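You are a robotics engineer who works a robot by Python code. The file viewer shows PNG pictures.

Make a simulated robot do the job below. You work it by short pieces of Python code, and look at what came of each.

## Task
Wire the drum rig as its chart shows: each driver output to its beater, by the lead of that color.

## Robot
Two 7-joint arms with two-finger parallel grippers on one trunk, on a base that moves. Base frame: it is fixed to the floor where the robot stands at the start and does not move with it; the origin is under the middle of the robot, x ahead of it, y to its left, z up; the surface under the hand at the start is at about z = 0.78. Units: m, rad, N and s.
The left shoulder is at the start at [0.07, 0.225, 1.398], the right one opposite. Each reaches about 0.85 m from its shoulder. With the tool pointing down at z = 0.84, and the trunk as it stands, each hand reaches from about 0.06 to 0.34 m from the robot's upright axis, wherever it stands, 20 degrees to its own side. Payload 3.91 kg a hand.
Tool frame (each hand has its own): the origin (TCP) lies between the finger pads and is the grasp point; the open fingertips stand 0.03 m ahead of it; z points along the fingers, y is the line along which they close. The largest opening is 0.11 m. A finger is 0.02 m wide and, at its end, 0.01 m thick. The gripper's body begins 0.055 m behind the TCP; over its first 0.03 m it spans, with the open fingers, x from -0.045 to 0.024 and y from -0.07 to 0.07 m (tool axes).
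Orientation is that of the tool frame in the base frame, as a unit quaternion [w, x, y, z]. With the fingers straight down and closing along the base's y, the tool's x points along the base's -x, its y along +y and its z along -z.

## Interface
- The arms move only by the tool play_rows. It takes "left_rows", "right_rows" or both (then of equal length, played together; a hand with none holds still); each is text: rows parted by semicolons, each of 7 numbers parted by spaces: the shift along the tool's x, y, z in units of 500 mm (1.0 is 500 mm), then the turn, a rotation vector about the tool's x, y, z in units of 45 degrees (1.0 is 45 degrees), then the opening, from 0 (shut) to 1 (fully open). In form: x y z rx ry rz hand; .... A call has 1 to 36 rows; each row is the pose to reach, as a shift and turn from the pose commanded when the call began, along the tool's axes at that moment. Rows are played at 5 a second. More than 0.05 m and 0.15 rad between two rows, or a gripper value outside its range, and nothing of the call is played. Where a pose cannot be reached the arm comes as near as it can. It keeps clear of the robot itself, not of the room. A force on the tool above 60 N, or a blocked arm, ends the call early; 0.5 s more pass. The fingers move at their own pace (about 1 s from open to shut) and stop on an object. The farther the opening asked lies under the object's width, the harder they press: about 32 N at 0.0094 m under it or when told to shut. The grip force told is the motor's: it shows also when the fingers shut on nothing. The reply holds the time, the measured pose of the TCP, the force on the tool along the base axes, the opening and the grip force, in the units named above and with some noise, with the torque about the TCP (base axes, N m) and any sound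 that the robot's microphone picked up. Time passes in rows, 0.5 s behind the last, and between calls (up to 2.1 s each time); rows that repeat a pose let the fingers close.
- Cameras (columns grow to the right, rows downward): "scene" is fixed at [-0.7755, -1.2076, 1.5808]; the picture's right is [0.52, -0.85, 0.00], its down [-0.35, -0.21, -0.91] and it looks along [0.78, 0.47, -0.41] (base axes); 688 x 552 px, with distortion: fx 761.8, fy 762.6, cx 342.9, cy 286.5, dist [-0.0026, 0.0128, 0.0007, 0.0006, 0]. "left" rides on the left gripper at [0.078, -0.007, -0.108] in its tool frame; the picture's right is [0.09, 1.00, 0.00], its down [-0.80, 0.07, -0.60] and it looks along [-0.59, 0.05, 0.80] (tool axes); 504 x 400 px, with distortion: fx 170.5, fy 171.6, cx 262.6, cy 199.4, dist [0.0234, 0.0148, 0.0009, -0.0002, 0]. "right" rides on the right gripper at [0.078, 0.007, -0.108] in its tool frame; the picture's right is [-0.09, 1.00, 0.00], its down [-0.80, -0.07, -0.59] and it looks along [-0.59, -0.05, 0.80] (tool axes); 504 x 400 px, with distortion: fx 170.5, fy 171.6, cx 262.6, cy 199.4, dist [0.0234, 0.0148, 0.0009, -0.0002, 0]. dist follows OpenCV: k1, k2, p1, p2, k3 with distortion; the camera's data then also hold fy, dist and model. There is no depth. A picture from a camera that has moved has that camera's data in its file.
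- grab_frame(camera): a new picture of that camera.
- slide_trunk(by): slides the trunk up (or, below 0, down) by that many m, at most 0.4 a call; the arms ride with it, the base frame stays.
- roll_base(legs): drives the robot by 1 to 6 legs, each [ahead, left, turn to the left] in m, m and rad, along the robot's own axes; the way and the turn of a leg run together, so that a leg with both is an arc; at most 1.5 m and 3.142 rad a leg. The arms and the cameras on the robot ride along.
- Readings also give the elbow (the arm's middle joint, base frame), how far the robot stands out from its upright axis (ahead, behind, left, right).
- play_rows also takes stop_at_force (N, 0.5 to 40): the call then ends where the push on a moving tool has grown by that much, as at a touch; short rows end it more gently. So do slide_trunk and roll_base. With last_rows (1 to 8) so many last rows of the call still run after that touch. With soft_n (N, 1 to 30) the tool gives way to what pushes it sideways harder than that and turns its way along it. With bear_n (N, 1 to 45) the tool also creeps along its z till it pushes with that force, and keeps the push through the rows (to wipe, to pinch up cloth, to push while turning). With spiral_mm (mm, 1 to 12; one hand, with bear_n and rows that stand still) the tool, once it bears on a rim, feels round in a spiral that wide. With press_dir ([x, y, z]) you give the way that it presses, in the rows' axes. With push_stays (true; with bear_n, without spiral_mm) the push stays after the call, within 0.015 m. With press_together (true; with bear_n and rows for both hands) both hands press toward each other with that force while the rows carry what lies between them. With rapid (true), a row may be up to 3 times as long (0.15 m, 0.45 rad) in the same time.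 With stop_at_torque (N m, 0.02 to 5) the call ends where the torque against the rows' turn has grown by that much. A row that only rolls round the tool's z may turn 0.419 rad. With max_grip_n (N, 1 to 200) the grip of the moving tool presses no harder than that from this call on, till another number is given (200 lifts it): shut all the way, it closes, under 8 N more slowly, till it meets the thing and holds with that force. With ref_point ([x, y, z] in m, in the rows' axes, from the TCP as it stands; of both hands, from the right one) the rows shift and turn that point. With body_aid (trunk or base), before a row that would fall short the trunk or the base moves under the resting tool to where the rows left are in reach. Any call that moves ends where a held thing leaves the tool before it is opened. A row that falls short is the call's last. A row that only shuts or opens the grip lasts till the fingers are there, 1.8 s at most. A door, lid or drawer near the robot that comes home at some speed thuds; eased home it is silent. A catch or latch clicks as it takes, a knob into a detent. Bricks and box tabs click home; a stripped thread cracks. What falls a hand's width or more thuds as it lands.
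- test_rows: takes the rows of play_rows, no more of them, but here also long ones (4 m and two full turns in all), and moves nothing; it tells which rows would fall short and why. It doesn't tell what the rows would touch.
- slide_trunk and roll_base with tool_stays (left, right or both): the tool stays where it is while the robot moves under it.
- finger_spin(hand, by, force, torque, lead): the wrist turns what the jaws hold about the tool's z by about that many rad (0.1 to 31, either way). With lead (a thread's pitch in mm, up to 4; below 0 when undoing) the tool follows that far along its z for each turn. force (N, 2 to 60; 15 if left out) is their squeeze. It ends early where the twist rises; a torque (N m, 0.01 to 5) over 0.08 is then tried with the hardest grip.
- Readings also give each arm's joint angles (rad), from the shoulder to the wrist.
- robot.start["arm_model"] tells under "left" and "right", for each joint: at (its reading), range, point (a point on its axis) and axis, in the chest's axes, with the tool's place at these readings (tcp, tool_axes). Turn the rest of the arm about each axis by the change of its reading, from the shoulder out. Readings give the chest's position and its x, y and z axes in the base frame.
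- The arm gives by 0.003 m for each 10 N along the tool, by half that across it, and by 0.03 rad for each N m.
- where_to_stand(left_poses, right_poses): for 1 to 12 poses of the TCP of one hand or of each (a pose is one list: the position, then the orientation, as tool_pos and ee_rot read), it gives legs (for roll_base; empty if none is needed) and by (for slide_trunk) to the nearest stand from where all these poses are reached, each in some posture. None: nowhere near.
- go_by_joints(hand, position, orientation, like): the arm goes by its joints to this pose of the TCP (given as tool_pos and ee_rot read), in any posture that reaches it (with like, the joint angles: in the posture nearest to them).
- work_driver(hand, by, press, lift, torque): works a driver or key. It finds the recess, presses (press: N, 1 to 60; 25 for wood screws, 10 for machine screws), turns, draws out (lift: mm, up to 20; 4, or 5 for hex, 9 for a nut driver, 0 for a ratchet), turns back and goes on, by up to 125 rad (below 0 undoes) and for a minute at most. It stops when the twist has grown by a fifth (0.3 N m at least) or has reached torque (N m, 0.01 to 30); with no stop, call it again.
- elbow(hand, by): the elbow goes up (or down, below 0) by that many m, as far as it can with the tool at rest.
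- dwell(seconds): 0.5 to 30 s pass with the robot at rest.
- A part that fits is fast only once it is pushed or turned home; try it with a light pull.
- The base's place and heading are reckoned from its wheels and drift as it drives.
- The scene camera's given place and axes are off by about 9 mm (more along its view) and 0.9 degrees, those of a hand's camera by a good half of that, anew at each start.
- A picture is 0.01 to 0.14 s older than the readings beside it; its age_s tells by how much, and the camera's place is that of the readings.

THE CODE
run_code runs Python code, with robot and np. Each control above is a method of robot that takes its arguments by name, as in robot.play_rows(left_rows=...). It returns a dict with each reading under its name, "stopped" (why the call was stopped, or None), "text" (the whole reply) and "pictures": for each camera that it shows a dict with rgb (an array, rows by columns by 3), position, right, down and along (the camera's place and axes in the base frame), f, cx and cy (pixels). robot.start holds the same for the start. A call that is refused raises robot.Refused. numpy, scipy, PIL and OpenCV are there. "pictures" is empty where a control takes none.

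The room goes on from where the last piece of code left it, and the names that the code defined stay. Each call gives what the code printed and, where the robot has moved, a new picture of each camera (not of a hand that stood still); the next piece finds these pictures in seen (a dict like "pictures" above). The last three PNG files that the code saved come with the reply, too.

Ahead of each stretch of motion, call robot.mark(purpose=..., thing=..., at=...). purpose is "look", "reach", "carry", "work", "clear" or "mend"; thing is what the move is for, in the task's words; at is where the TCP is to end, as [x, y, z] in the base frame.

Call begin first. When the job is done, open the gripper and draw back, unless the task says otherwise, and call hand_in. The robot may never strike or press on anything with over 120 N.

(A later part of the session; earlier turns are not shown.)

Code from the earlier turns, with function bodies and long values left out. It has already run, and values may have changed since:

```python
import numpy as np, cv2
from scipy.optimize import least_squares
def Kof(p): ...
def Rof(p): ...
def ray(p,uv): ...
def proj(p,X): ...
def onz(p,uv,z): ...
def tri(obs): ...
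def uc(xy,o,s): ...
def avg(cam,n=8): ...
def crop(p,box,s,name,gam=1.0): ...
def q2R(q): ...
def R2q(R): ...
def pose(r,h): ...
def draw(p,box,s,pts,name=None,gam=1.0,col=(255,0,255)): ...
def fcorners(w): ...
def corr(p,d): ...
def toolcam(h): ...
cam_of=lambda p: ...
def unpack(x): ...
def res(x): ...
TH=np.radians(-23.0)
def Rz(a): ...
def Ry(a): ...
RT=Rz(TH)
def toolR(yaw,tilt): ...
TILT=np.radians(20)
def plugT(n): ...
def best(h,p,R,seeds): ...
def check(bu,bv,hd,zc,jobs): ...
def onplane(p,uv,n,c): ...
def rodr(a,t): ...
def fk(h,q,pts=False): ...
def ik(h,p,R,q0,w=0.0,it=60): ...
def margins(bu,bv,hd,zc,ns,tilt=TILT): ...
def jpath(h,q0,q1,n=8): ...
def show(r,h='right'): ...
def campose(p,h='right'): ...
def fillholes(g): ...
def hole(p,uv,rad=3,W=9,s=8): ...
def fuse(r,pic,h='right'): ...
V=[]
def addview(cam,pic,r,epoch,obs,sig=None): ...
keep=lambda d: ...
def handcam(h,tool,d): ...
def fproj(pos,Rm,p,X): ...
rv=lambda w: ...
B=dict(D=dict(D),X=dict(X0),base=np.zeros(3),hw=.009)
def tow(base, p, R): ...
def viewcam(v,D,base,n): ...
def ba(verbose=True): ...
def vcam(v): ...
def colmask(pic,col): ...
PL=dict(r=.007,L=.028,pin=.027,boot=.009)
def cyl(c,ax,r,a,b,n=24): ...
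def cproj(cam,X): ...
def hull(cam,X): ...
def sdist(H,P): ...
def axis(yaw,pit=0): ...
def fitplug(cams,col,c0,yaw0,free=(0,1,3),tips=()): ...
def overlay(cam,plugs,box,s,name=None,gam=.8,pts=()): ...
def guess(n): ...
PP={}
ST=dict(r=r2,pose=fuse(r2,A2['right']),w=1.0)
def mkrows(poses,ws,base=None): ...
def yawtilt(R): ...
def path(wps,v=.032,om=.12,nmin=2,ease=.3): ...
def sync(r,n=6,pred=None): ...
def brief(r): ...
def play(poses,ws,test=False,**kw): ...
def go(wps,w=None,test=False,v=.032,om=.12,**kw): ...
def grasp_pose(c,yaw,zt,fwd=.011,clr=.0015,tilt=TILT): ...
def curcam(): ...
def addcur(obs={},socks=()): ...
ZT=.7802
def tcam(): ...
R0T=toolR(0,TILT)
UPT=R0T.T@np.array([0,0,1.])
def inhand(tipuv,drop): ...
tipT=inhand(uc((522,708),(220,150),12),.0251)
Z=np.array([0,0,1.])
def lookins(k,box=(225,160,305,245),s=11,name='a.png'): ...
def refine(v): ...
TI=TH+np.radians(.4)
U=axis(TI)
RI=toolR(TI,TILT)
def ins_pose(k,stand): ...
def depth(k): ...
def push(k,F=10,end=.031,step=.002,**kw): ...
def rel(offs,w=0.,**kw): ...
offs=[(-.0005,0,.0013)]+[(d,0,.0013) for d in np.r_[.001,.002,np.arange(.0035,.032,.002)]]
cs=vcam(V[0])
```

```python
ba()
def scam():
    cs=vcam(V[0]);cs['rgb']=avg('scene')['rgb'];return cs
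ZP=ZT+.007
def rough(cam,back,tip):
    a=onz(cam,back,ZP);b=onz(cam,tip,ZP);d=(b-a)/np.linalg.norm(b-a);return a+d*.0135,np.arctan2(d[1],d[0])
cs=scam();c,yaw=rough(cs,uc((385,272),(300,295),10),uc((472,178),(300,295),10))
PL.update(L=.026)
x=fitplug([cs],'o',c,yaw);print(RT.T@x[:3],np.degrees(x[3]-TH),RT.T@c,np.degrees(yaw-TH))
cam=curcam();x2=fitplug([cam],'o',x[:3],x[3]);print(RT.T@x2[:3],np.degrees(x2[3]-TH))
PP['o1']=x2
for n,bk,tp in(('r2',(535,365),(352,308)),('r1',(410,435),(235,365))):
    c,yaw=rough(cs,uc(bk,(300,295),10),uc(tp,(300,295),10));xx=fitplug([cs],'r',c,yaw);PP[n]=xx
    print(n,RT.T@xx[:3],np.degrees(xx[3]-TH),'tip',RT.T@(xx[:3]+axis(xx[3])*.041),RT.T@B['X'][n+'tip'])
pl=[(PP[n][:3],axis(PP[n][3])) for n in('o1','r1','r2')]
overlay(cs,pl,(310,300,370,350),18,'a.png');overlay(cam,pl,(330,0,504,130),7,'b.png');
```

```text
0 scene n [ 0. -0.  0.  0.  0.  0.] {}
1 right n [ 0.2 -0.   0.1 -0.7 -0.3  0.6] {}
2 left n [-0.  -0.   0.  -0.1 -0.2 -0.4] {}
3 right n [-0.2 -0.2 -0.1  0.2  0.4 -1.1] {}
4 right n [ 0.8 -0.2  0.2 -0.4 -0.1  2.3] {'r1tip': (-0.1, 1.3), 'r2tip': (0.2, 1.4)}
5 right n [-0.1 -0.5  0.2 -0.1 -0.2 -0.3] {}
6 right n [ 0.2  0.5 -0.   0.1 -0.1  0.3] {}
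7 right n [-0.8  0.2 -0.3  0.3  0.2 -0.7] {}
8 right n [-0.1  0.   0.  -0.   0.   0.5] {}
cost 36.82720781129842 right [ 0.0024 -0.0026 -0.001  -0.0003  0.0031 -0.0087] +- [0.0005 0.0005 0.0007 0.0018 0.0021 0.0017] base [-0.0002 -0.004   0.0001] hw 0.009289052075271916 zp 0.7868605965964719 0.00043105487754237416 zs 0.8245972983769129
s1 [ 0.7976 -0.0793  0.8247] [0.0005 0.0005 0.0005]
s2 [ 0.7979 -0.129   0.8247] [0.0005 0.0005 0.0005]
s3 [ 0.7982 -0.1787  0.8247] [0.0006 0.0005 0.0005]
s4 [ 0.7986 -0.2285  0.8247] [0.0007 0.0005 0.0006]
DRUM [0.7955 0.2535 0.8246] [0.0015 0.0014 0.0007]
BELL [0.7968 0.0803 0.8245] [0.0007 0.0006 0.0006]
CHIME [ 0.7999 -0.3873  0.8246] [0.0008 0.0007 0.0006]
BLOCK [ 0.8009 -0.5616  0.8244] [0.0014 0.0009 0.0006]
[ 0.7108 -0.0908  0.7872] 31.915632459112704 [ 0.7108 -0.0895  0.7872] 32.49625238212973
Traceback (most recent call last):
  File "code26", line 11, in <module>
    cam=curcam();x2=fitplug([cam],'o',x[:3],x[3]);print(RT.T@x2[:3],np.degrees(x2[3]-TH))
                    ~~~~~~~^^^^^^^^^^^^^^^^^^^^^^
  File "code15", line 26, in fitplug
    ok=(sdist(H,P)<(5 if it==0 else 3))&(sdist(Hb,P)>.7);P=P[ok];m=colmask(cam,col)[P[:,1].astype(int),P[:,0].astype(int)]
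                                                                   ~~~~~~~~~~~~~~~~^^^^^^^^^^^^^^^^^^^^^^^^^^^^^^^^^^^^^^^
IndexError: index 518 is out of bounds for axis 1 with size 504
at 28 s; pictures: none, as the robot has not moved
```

```python
def fitplug(cams,col,c0,yaw0,free=(0,1,3),tips=()):
    x0=np.r_[c0,yaw0,PL['r'],PL['L']];free=list(free)
    for it in range(3):
        sets=[]
        for cam in cams:
            H=hull(cam,cyl(x0[:3],axis(x0[3]),x0[4],-x0[5]/2,x0[5]/2));lo=np.maximum(0,np.floor(H.min(0)-6)).astype(int);hi=np.minimum(cam['rgb'].shape[1::-1],np.ceil(H.max(0)+6)).astype(int)
            yy,xx=np.mgrid[lo[1]:hi[1],lo[0]:hi[0]];P=np.c_[xx.ravel(),yy.ravel()].astype(float)
            Hb=hull(cam,cyl(x0[:3],axis(x0[3]),.0042,-x0[5]/2-.016,-x0[5]/2))
            ok=(sdist(H,P)<(5 if it==0 else 3))&(sdist(Hb,P)>.7);P=P[ok];I=(P[:,1].astype(int),P[:,0].astype(int))
            m=colmask(cam,col)[I];m=np.clip(m/max(.2,np.percentile(m[sdist(H,P)<0],50)),0,1);sets.append((cam,P,m))
        def res(y):
            x=x0.copy();x[free]=y;r=[]
            for cam,P,m in sets:
                H=hull(cam,cyl(x[:3],axis(x[3]),x[4],-x[5]/2,x[5]/2));r.append(1/(1+np.exp(np.clip(sdist(H,P)/.5,-30,30)))-m)
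            for cam,uv in tips: r.append((cproj(cam,x[:3]+axis(x[3])*(x[5]/2+PL['pin']))[0]-uv)*1.5)
            return np.concatenate(r)
        s=least_squares(res,x0[free],x_scale=np.array([.001,.001,.001,.05,.001,.001])[free]);x0[free]=s.x
    return x0
pT=lambda n,x:print(n,(RT.T@x[:3]).round(4),'yaw %.1f'%np.degrees(x[3]-TH),'tip',(RT.T@(x[:3]+axis(x[3])*.041)).round(4))
cam=curcam();c7=vcam(V[7])
c,yaw=rough(c7,(419,104),(416,149));x7=fitplug([c7],'o',c,yaw,tips=[(c7,(416,149))]);pT('o1 earlier',x7)
PP['o1']=x;pT('o1 scene',x)
for n,bk,tp in(('r2',(535,365),(352,308)),('r1',(410,435),(235,365))):
    c,yaw=rough(cs,uc(bk,(300,295),10),uc(tp,(300,295),10));PP[n]=fitplug([cs],'r',c,yaw,tips=[(cs,uc(tp,(300,295),10))]);pT(n,PP[n])
pl=[(PP[n][:3],axis(PP[n][3])) for n in('o1','r1','r2')]
overlay(cs,pl,(310,300,370,350),18,'a.png');overlay(cam,pl[::2],(330,0,504,130),7,'b.png');
```

```text
o1 earlier [ 0.7109 -0.092   0.7872] yaw 32.5 tip [ 0.7455 -0.07    0.7872]
o1 scene [ 0.7108 -0.0908  0.7872] yaw 31.9 tip [ 0.7456 -0.0692  0.7872]
r2 [ 0.6909 -0.1483  0.7872] yaw 102.5 tip [ 0.6821 -0.1083  0.7872]
r1 [ 0.6518 -0.1571  0.7872] yaw 102.6 tip [ 0.6429 -0.1171  0.7872]
at 28 s; pictures: a.png, b.png
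```

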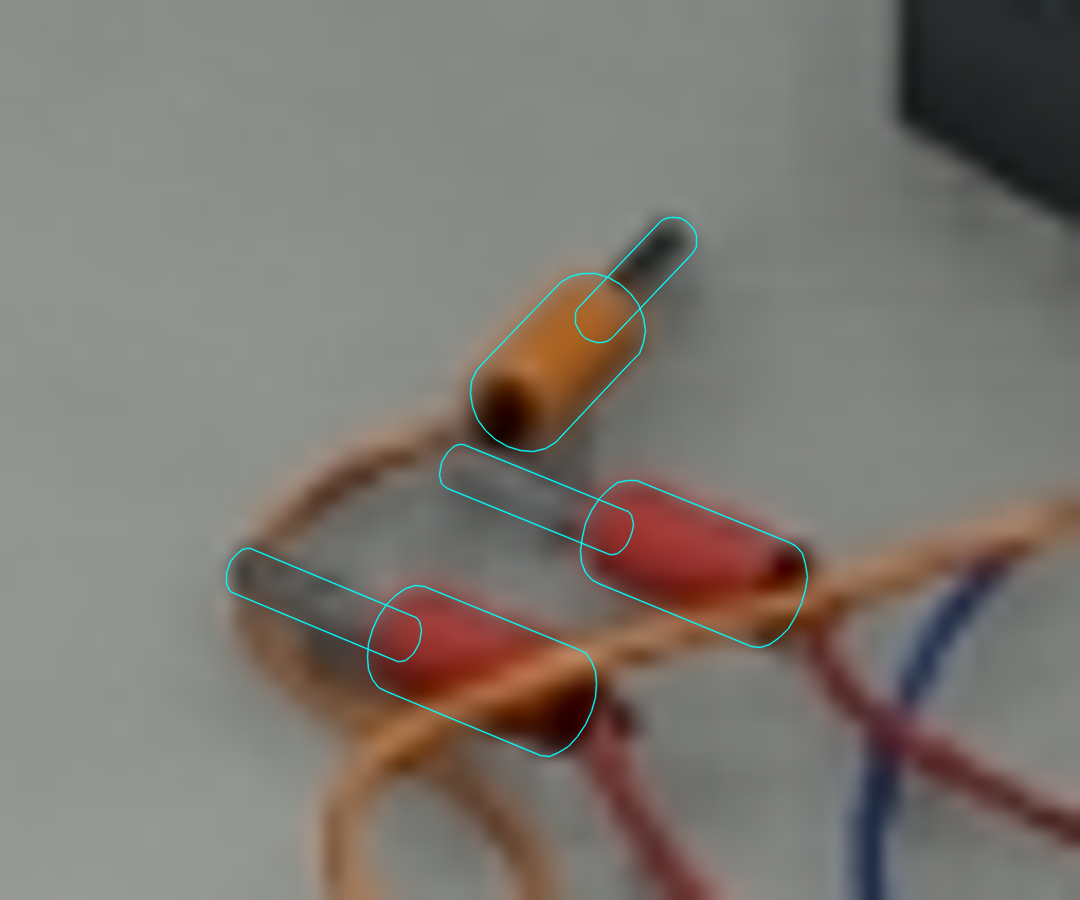

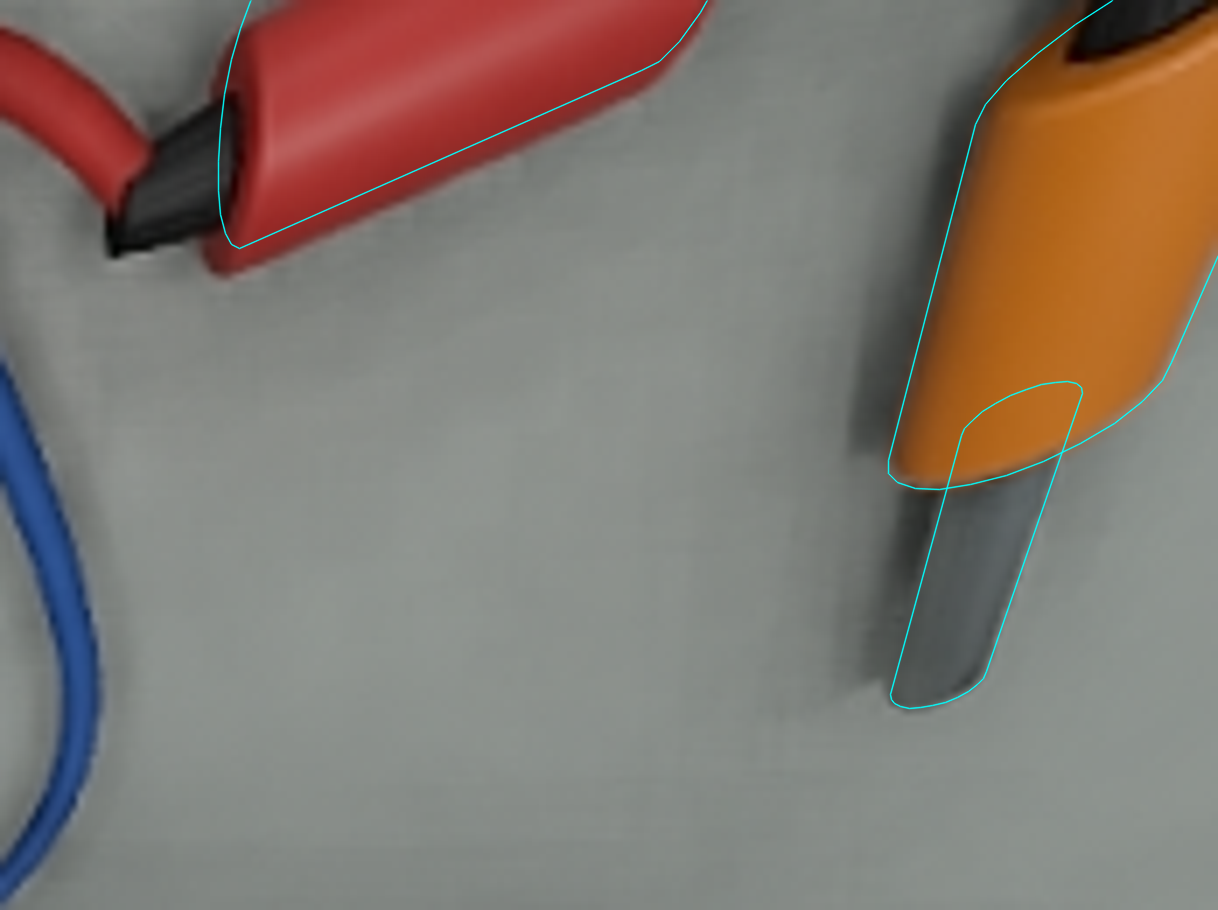

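```python
WO=.03/.11
def release_go(wps,test=False,v=.03,om=.12,w=WO):
    p,R=ST['pose'];F=np.array(ST['r']['right_wrist_force']);back=float(np.clip(F@U,-8,8))*.00048
    base=(p-U*back,R);ST['yaw']=yawtilt(R)[0]
    poses,y=path([(p+Z*.024-U*.012,TI,TILT)]+wps,v,om)
    poses=[(p,R),(p,R)]+poses;ws=[0.,WO]+[WO]*3+[w]*(len(poses)-5)
    rows=mkrows(poses,ws,base)
    if test: print(len(poses),robot.test_rows(right_rows=rows)['text']);return
    r=robot.play_rows(right_rows=rows);ST['w']=w;ST['yaw']=y;sync(r);brief(r);return r
c,yaw=PP['o1'][:3],PP['o1'][3];pg=grasp_pose(c,yaw,ZT,clr=.001)
wps=[(RT@[.715,-.135,.868],TH+.4,TILT),(pg+Z*.016,yaw,TILT)]
release_go(wps,test=True)
robot.mark(purpose='reach',thing='orange lead, second plug',at=pg.tolist())
r=release_go(wps)
def lookpick(n,tip=None,name='a.png',box=(205,135,315,220)):
    cam=curcam();x=fitplug([cam],n[0],PP[n][:3],PP[n][3],tips=[] if tip is None else [(cam,tip)]);pT(n+' before',PP[n]);pT(n+' now',x)
    im=overlay(cam,[(x[:3],axis(x[3]))],box,11,name);return x
x=lookpick('o1')
```

```text
11 every row is in reach
t 31.2 stop None T [ 0.7017 -0.0952  0.8281] yaw 32.3 tilt 19.8 F(T) [-0.3 -0.3 -1. ] w 0.0302 0.0 q [-0.31  0.64 -0.31  1.73 -0.45 -0.79  0.84]
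  > right joints allow a turn about the tool's z of: [2.094, -4.712]
o1 before [ 0.7108 -0.0908  0.7872] yaw 31.9 tip [ 0.7456 -0.0692  0.7872]
o1 now [ 0.7093 -0.0903  0.7872] yaw 30.6 tip [ 0.7445 -0.0694  0.7872]
at 31 s; pictures: scene, right, a.png
```

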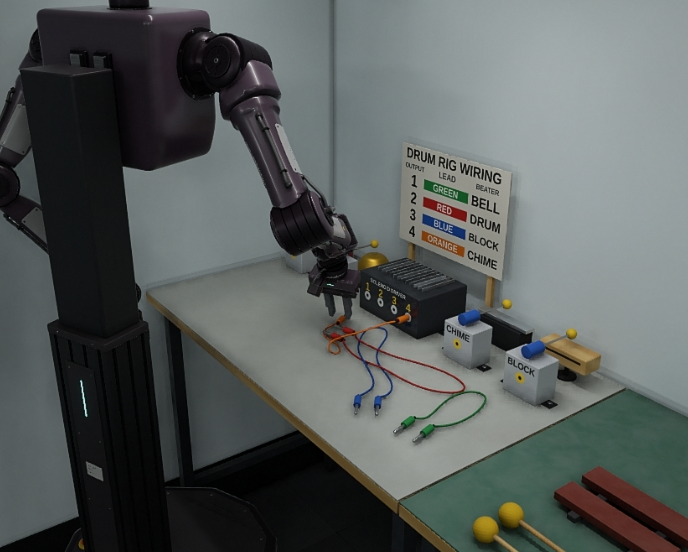

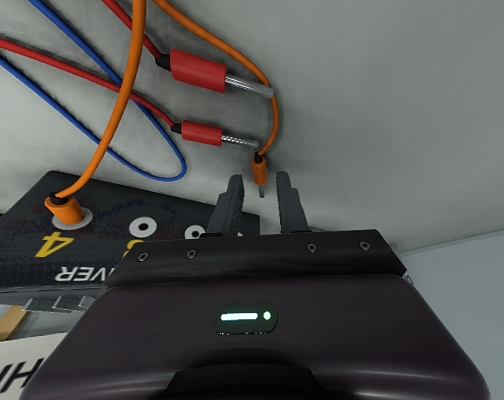

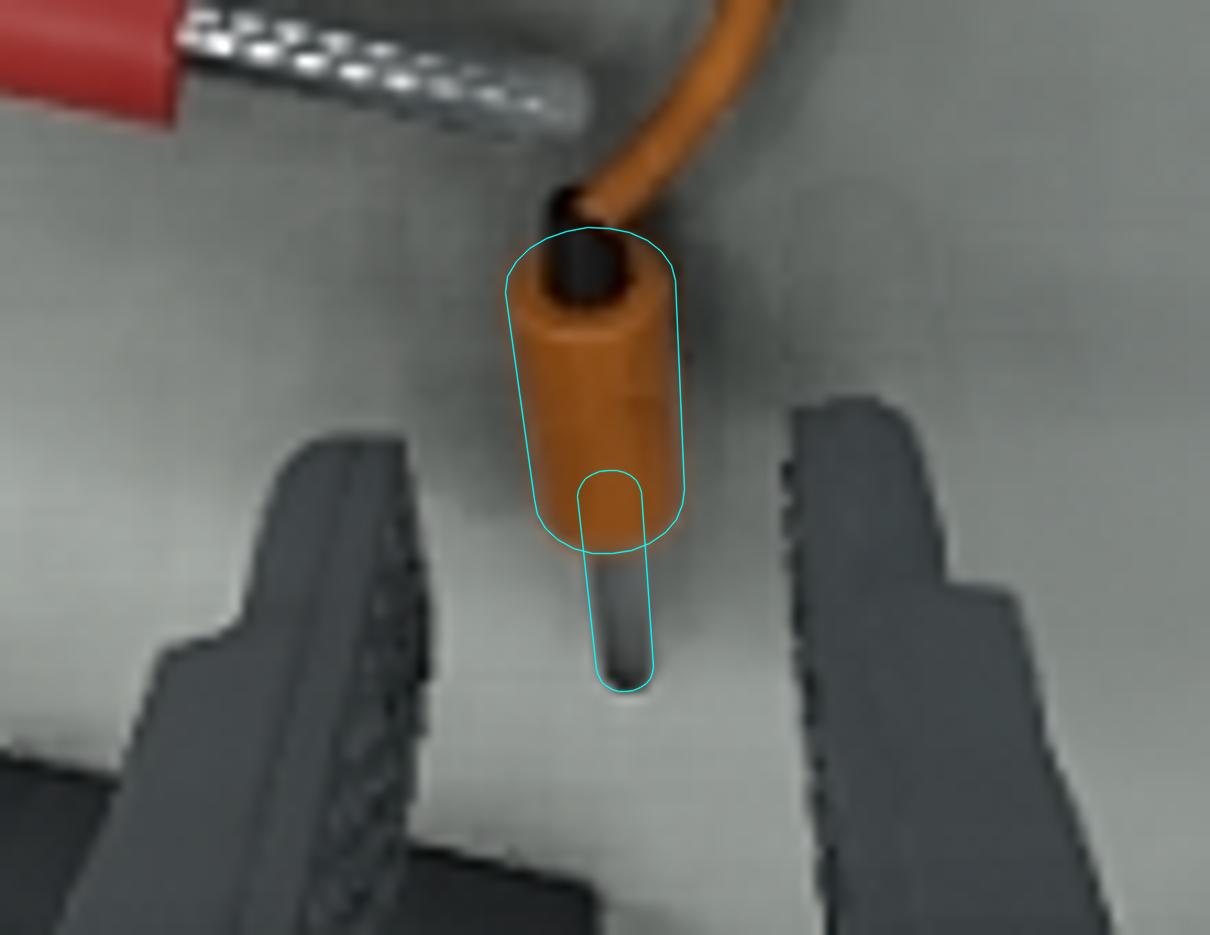

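```python
def grab(x,fwd=.0115,clr=.001):
    c,yaw=x[:3],x[3];yaw+=2*np.pi*np.round((ST['yaw']-yaw)/(2*np.pi));pg=grasp_pose(c,yaw,ZT,fwd=fwd,clr=clr)
    poses,y=path([(pg,yaw,TILT)],v=.007,om=.06)
    r=play(poses+[poses[-1]]*2,[ST['w']]*len(poses)+[ST['w'],0.]);ST['yaw']=y;ST['zg']=ST['pose'][0][2]
    print('aim z',pg[2],'read',r['right_tool_pos'][2],'fused',ST['zg'])
    crop(ST['pic'],(220,150,300,230),12,'a.png',.7);return r
r=grab(x)
```

```text
t 33.1 stop None T [ 0.6985 -0.0966  0.8128] yaw 30.7 tilt 19.9 F(T) [0.7 0.2 0.7] w 0.0129 32.2 q [-0.3   0.62 -0.34  1.68 -0.38 -0.78  0.82]
  > right joints allow a turn about the tool's z of: [2.094, -5.061]
aim z 0.8128109800568339 read 0.8126 fused 0.8128250972845681
at 33 s; pictures: scene, right, a.png
```

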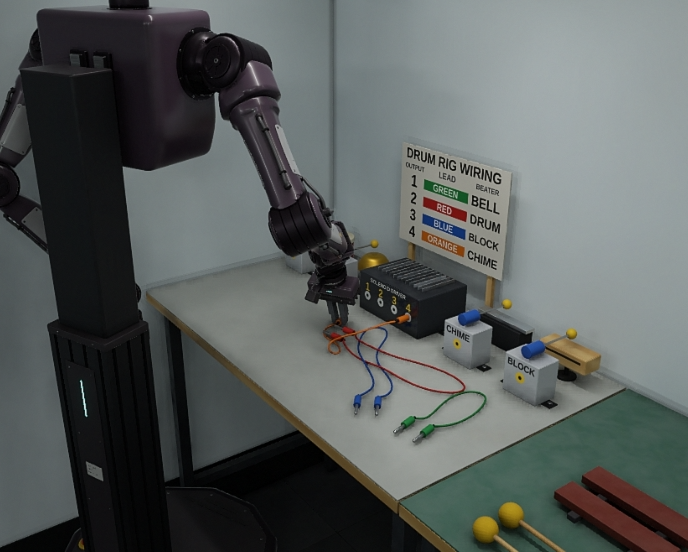

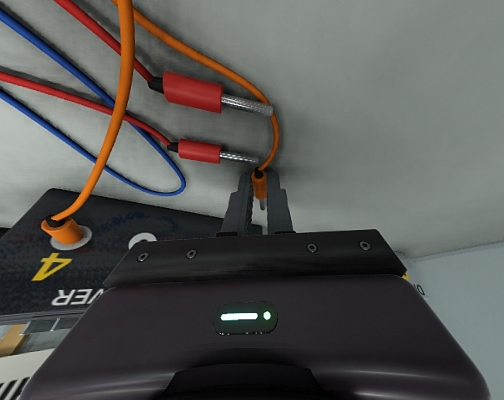

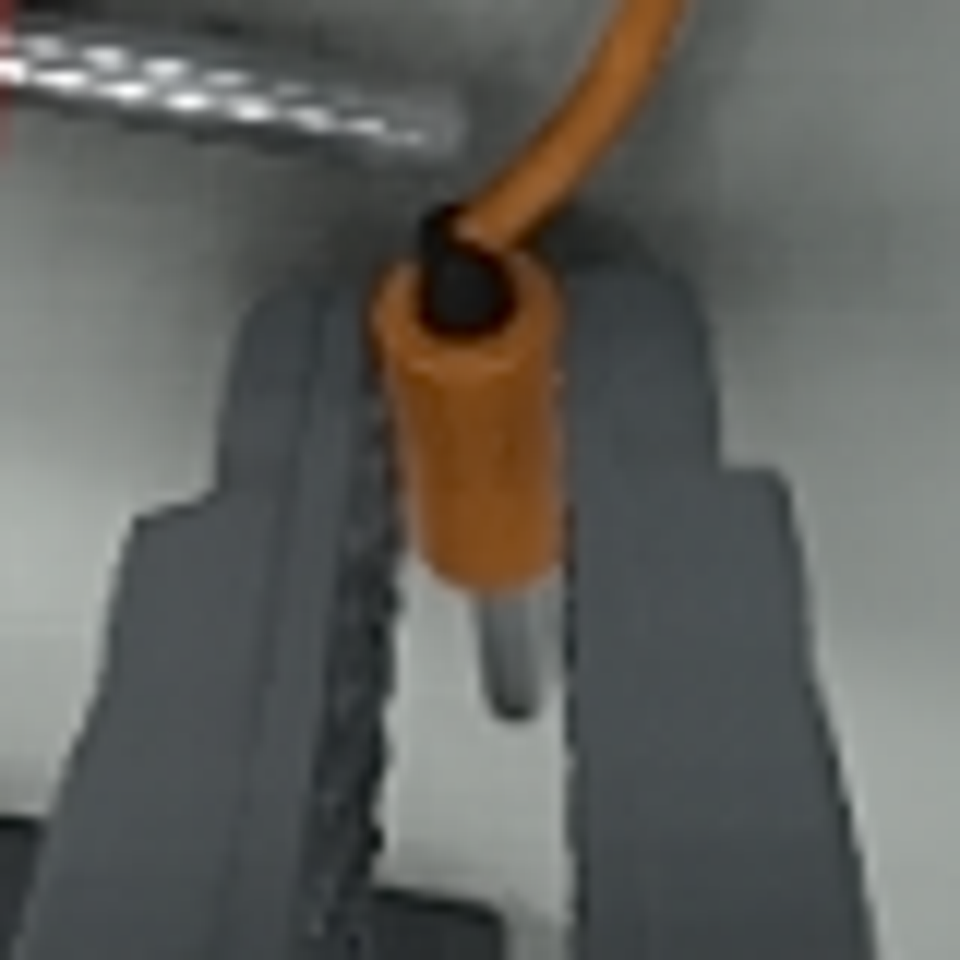

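```python
def settip(xy):
    global tipT
    tipT=inhand(uc(xy,(220,150),12),ST['zg']-.7869);tipT=tipT-UPT*.0006;print('tip in hand',(R0T@tipT).round(4))
settip((515,718))
def carry(k,mid,thing,stand=.016,v=.028,om=.12,test=False):
    pi=ins_pose(k,stand);wps=mid+[(pi,TI,TILT)]
    if test: return go(wps,0.,test=True,v=v,om=om)
    robot.mark(purpose='carry',thing=thing,at=pi.tolist())
    r=go(wps,0.,v=v,om=om);lookins(k);return r
y=ST['yaw']
mid=[(RT@[.695,-.087,.862],y,TILT),(RT@[.682,-.22,.915],TH+.2,TILT),(RT@[.708,-.365,.868],TI,TILT)]
carry('CHIME',mid,'',test=True)
r=carry('CHIME',mid,'orange lead to the CHIME beater')
```

```text
tip in hand [ 0.0553 -0.0007 -0.0265]
18 rows every row is in reach
t 37.1 stop None T [ 0.7277 -0.3883  0.852 ] yaw 0.2 tilt 19.9 F(T) [-0.8  0.4  0.6] w 0.0128 32.2 q [-0.73  0.73  0.39  1.58 -0.65 -0.48  1.14]
  > right joints allow a turn about the tool's z of: [3.491, -4.887]
tip - socket (T) [-0.0169 -0.0016  0.0008] socket px [264.6 214.5]
at 37 s; pictures: scene, right, a.png
```

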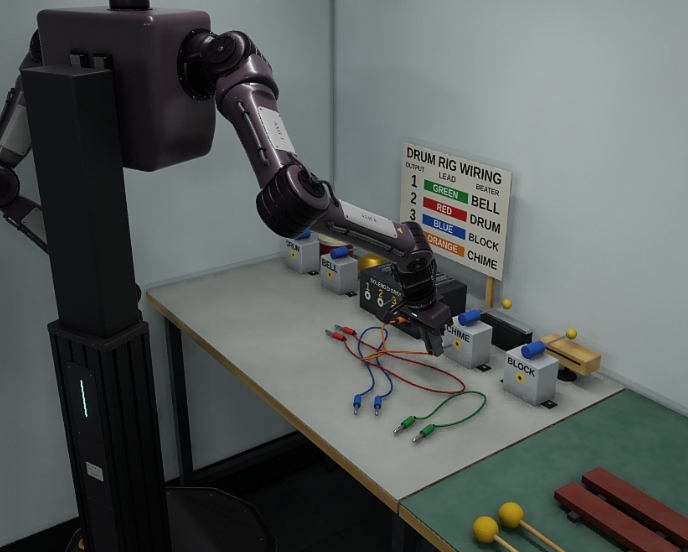

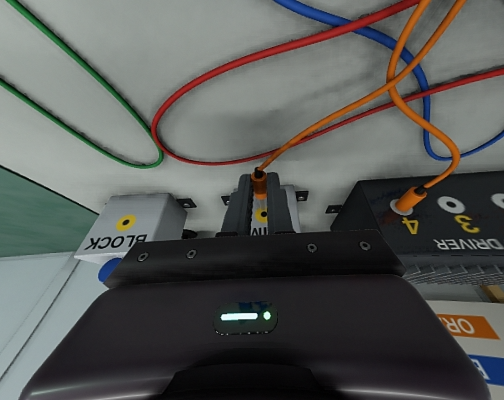

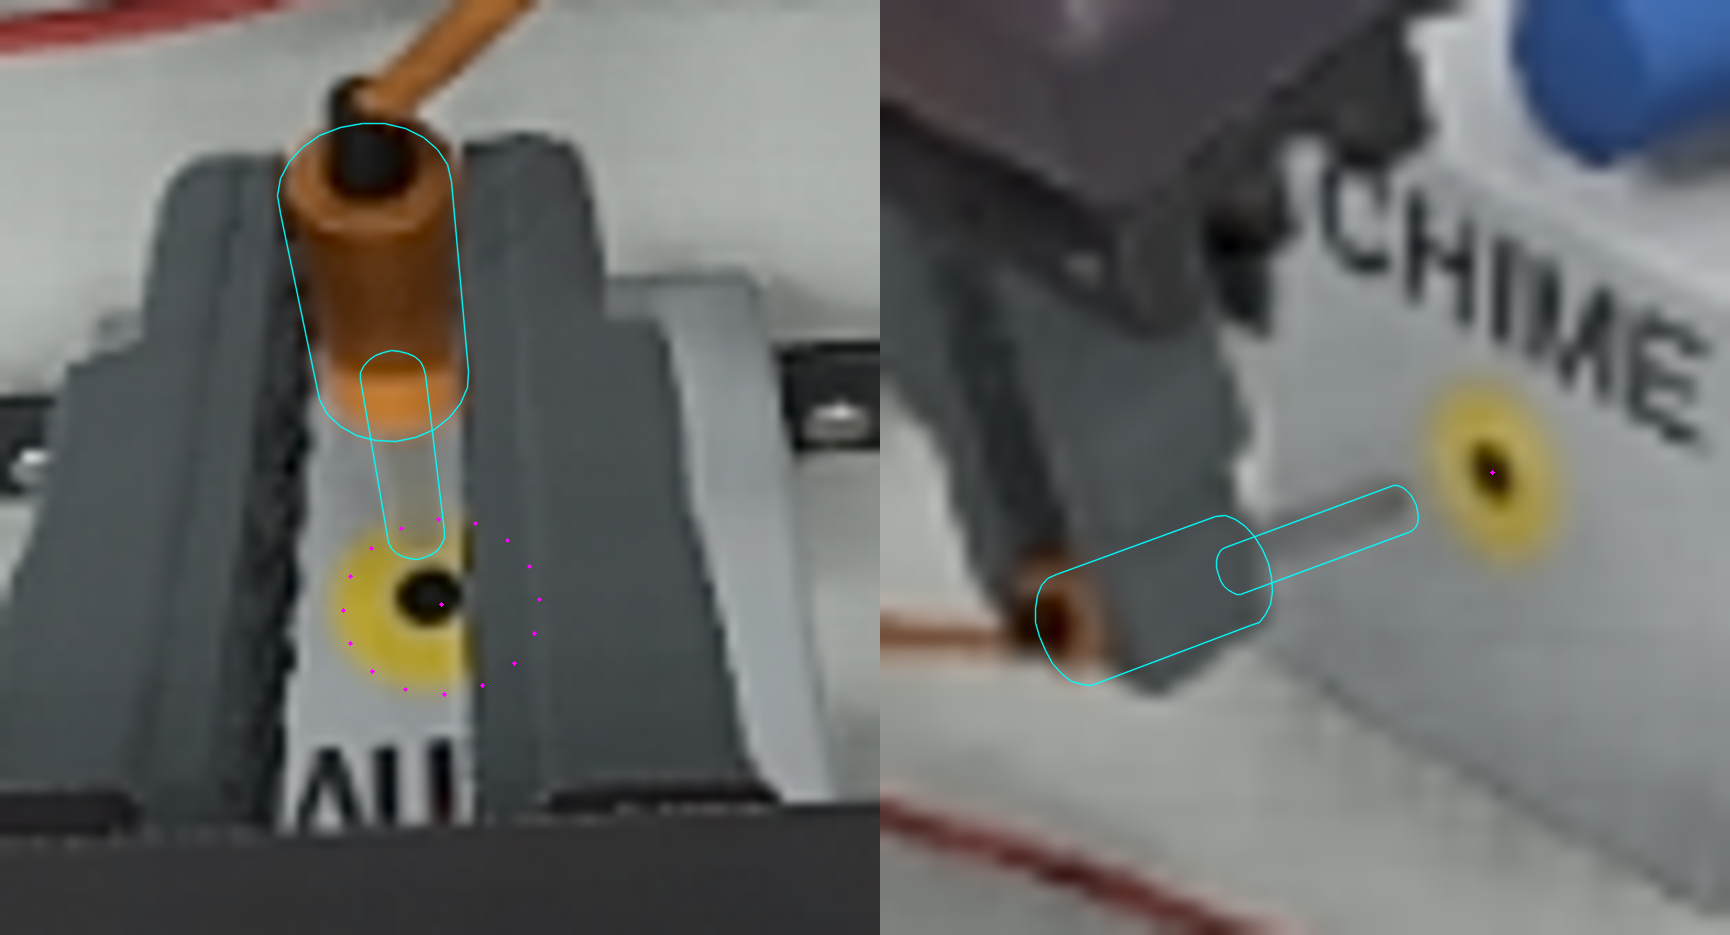

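```python
def align(k,xy,socks):
    v=addcur(socks=socks);v['obs'][k]=(uc(xy,(225,160),11),.2)
    ba(False);refine(v);cam=curcam();print('resid',(cproj(cam,B['X'][k])[0]-v['obs'][k][0]).round(2),'n',(v['n']*1000).round(1),'socket',RT.T@B['X'][k],'offset',depth(k))
align('CHIME',(429,598),['BLOCK','s3'])
def push(k,F=14,end=.0325,**kw):
    d0=depth(k)[0];ds=np.r_[np.arange(d0+.004,-.0025,.004),-.0015,0,.0015,.003,.005,np.arange(.0075,.0255,.003),.027,.029,.031,end]
    robot.mark(purpose='work',thing=ST['thing'],at=ins_pose(k,-.028).tolist())
    r=play([(ins_pose(k,-d),RI) for d in ds],0.,stop_at_force=F,**kw);print('depth',depth(k));lookins(k);return r
ST['thing']='orange plug into the CHIME socket';r=push('CHIME')
```

```text
BLOCK [-0.73 -0.8 ] s3 [-0.69 -0.5 ] 
resid [0.13 0.01] n [ 0.4  0.3  0.4 -0.5 -0.1  0.3] socket [ 0.7996 -0.388   0.8245] offset [-0.0164 -0.0004  0.0013]
t 40.9 stop stopped in row 17 (right hand): the force on the tool changed by as much as was asked; the commanded pose now lies on the row's line, as far along as the tool got T [ 0.7656 -0.3876  0.8506] yaw 0.3 tilt 19.9 F(T) [ 2.  -2.3  1.5] w 0.0128 32.4 q [-0.58  0.79  0.32  1.47 -0.69 -0.48  1.16]
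  > right joints allow a turn about the tool's z of: [6.109, -4.887]
  > stopped in row 17 (right hand): the force on the tool changed by as much as was asked; the commanded pose now lies on the row's line, as far along as the tool got
depth [ 0.0212 -0.0003 -0.0005]
tip - socket (T) [ 0.0212 -0.0002 -0.0005] socket px [261.1 197.9]
at 41 s; pictures: scene, right, a.png
```

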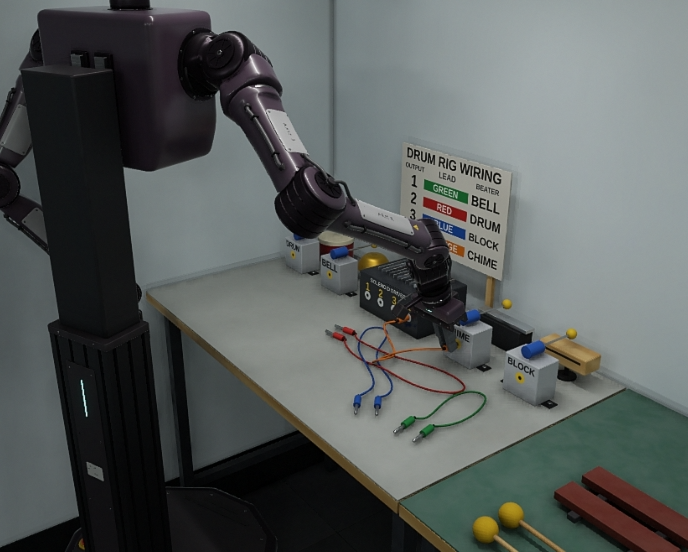

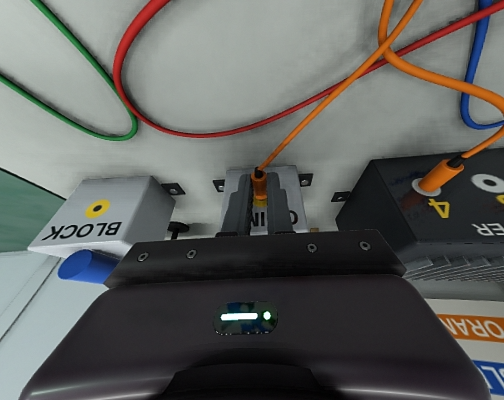

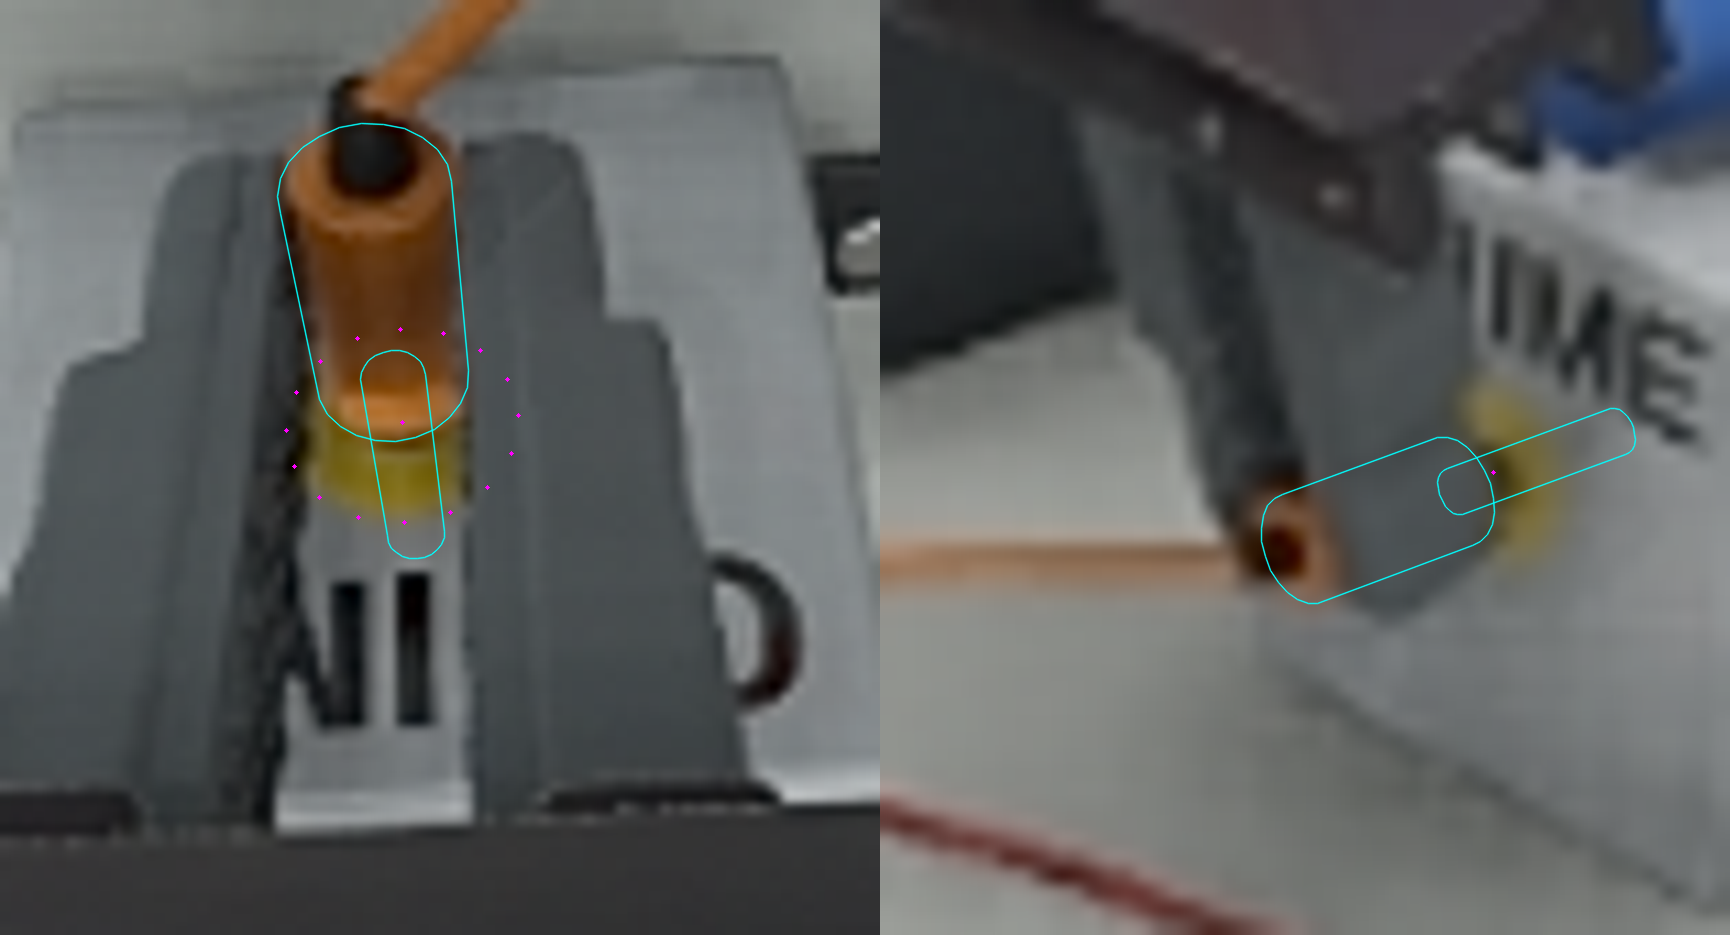

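```python
r=rel([(d,0,0) for d in(.003,.006,.009,.011,.013,.0145)],stop_at_force=27);print(depth('CHIME'));lookins('CHIME')
```

```text
t 42.5 stop None T [ 0.7718 -0.388   0.8516] yaw 0.5 tilt 19.6 F(T) [-9.2 -2.1  5.1] w 0.0128 31.8 q [-0.54  0.8   0.3   1.44 -0.71 -0.48  1.15]
  > right joints allow a turn about the tool's z of: [6.109, -4.887]
  > heard: snap
[ 0.0273 -0.0005  0.0003]
tip - socket (T) [ 0.0273 -0.0003  0.0003] socket px [260.8 193.8]
at 43 s; pictures: scene, right, a.png
```

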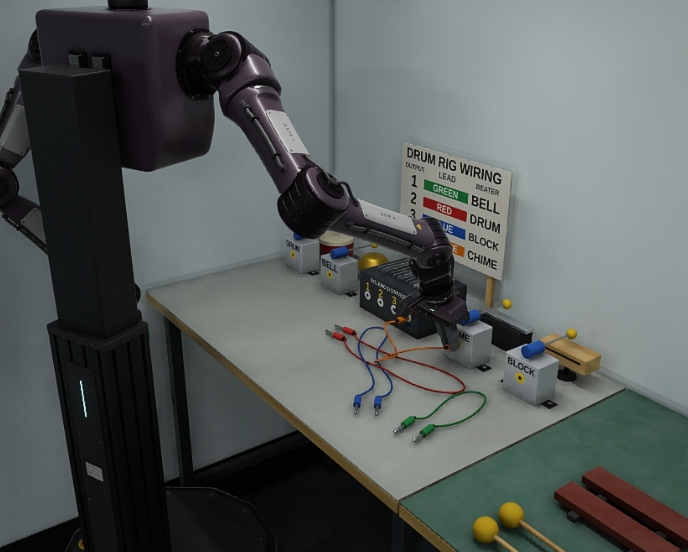

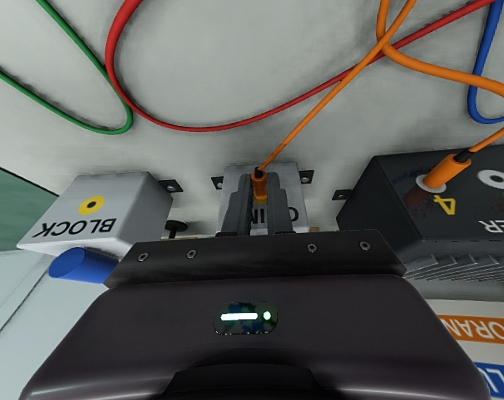

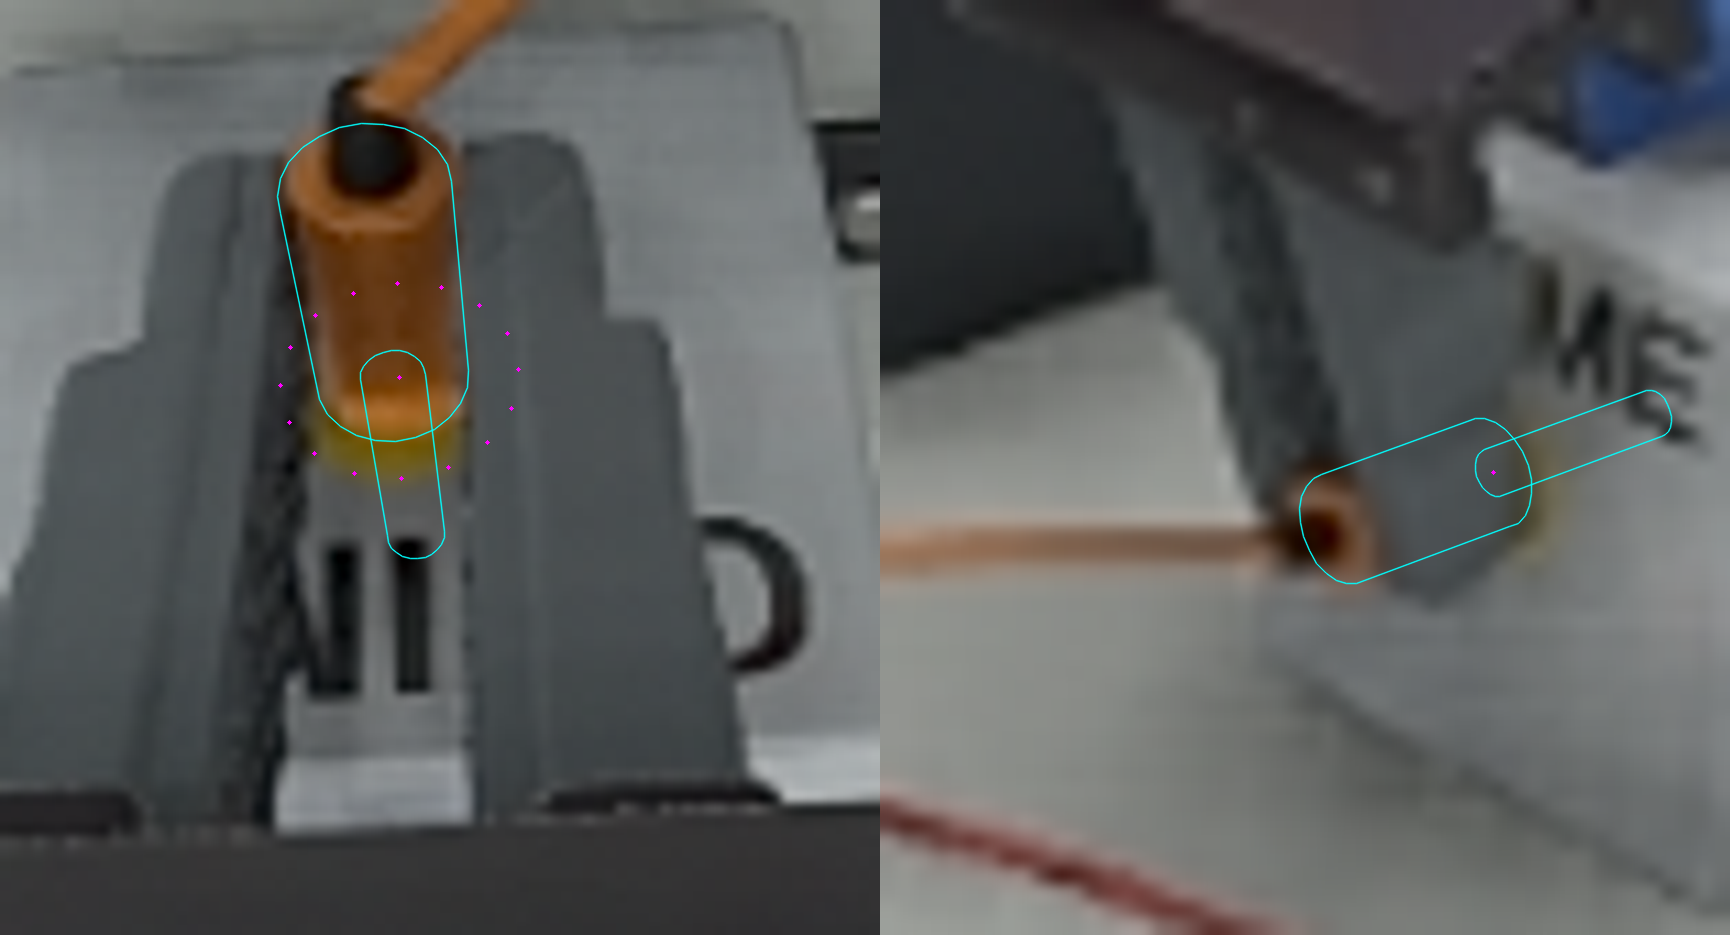

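```python
def pull(k):
    F=np.array(ST['r']['right_wrist_force'])@U;d=float(np.clip(-F,0,20))*.00058+.0025;d0=depth(k)[0]
    r=rel([(-d*s,0,0) for s in(.45,.85,1,1)]);print('pull',round(np.array(r['right_wrist_force'])@U,1),'N, depth',d0,'->',depth(k)[0]);return r
r=pull('CHIME')
cs=scam()
for n in('r2','r1'): PP[n]=fitplug([cs],'r',PP[n][:3],PP[n][3]);pT(n,PP[n])
overlay(cs,[(PP[n][:3],axis(PP[n][3])) for n in('r1','r2')],(310,300,500,450),7,'a.png')
c,yaw=PP['r2'][:3],PP['r2'][3];pg=grasp_pose(c,yaw,ZT,clr=.001)
wps=[(RT@[.70,-.33,.895],TH+.5,TILT),(RT@[.69,-.19,.872],yaw-.12,TILT),(pg+Z*.016,yaw,TILT)]
release_go(wps,test=True)
```

```text
t 43.4 stop None T [ 0.7716 -0.3878  0.8514] yaw 0.4 tilt 19.9 F(T) [ 0.7 -2.5 -0.6] w 0.0128 31.9 q [-0.56  0.79  0.31  1.45 -0.69 -0.48  1.15]
  > right joints allow a turn about the tool's z of: [6.109, -4.887]
pull 0.7 N, depth 0.0273 -> 0.0272
r2 [ 0.6911 -0.1488  0.7872] yaw 102.2 tip [ 0.6824 -0.1088  0.7872]
r1 [ 0.6569 -0.1582  0.7872] yaw 101.1 tip [ 0.649  -0.118   0.7872]
22 every row is in reach
at 43 s; pictures: scene, a.png
```

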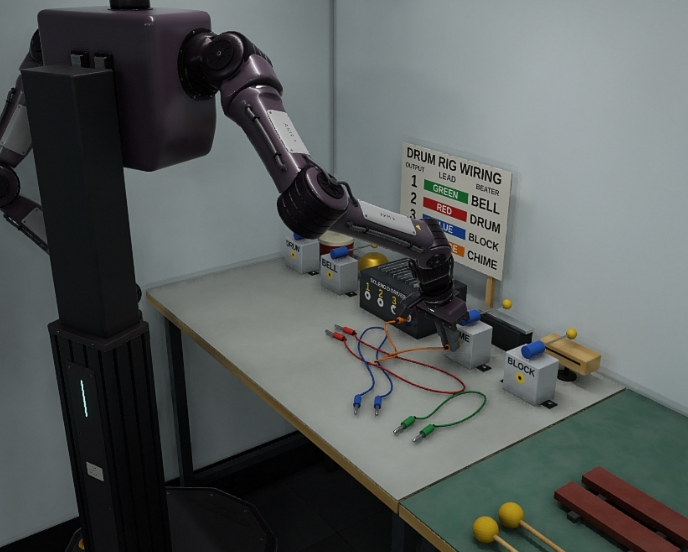

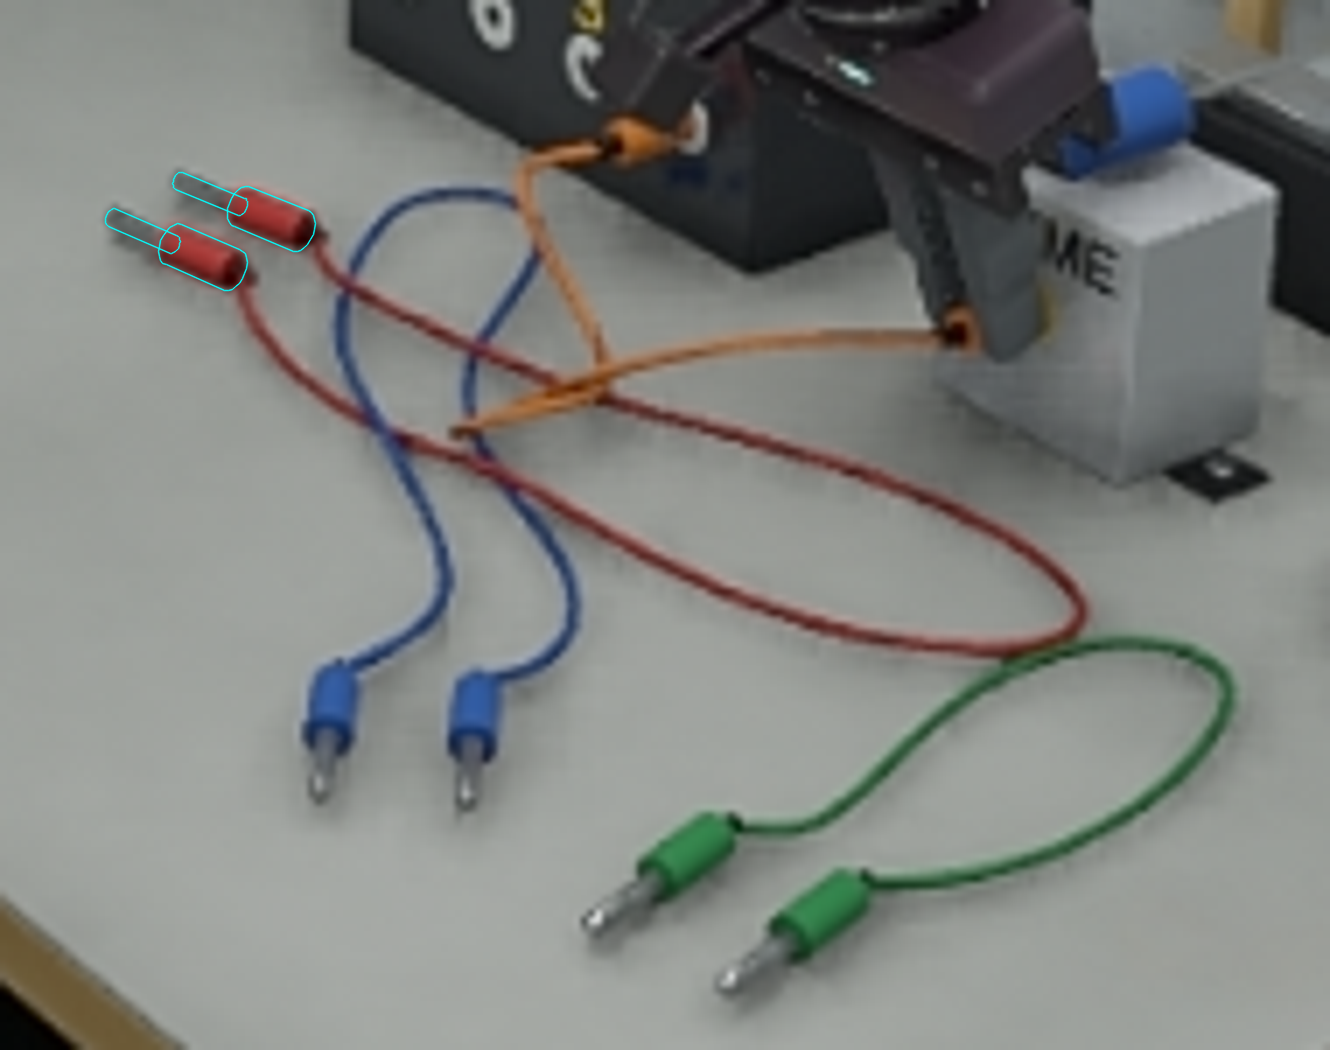

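```python
r=rel([(-.002,0,0)]*2);F=np.array(r['right_wrist_force'])@U;print(F,depth('CHIME'))
def pull(k):
    F=np.array(ST['r']['right_wrist_force'])@U;d=float(np.clip(-F,0,20))*.0007+.003;d0=depth(k)[0]
    r=rel([(-d*s,0,0) for s in(.45,.85,1)]);F=np.array(r['right_wrist_force'])@U;print('pull',round(F,1),'N, depth',d0,'->',depth(k)[0]);return F>2 and depth(k)[0]>.025
if F>2.5 and depth('CHIME')[0]>.026:
    robot.mark(purpose='reach',thing='red lead, first plug',at=pg.tolist())
    r=release_go(wps,w=.026/.11);x=lookpick('r2')
```

```text
t 43.9 stop None T [ 0.7715 -0.3878  0.8513] yaw 0.3 tilt 20.2 F(T) [ 3.8 -4.  -1. ] w 0.0128 31.9 q [-0.56  0.79  0.31  1.46 -0.69 -0.48  1.15]
  > right joints allow a turn about the tool's z of: [6.109, -4.887]
3.752435090345643 [ 0.0272 -0.0005  0.0005]
t 49.8 stop None T [ 0.694  -0.1609  0.8284] yaw 102.3 tilt 20.3 F(T) [-0.2 -0.2 -0.3] w 0.0257 0.0 q [-0.1   0.9  -0.39  1.5  -0.99 -0.28  0.03]
  > right joints allow a turn about the tool's z of: [4.014, -3.316]
r2 before [ 0.6911 -0.1488  0.7872] yaw 102.2 tip [ 0.6824 -0.1088  0.7872]
r2 now [ 0.6919 -0.1481  0.7872] yaw 102.8 tip [ 0.6828 -0.1081  0.7872]
at 50 s; pictures: scene, right, a.png
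```

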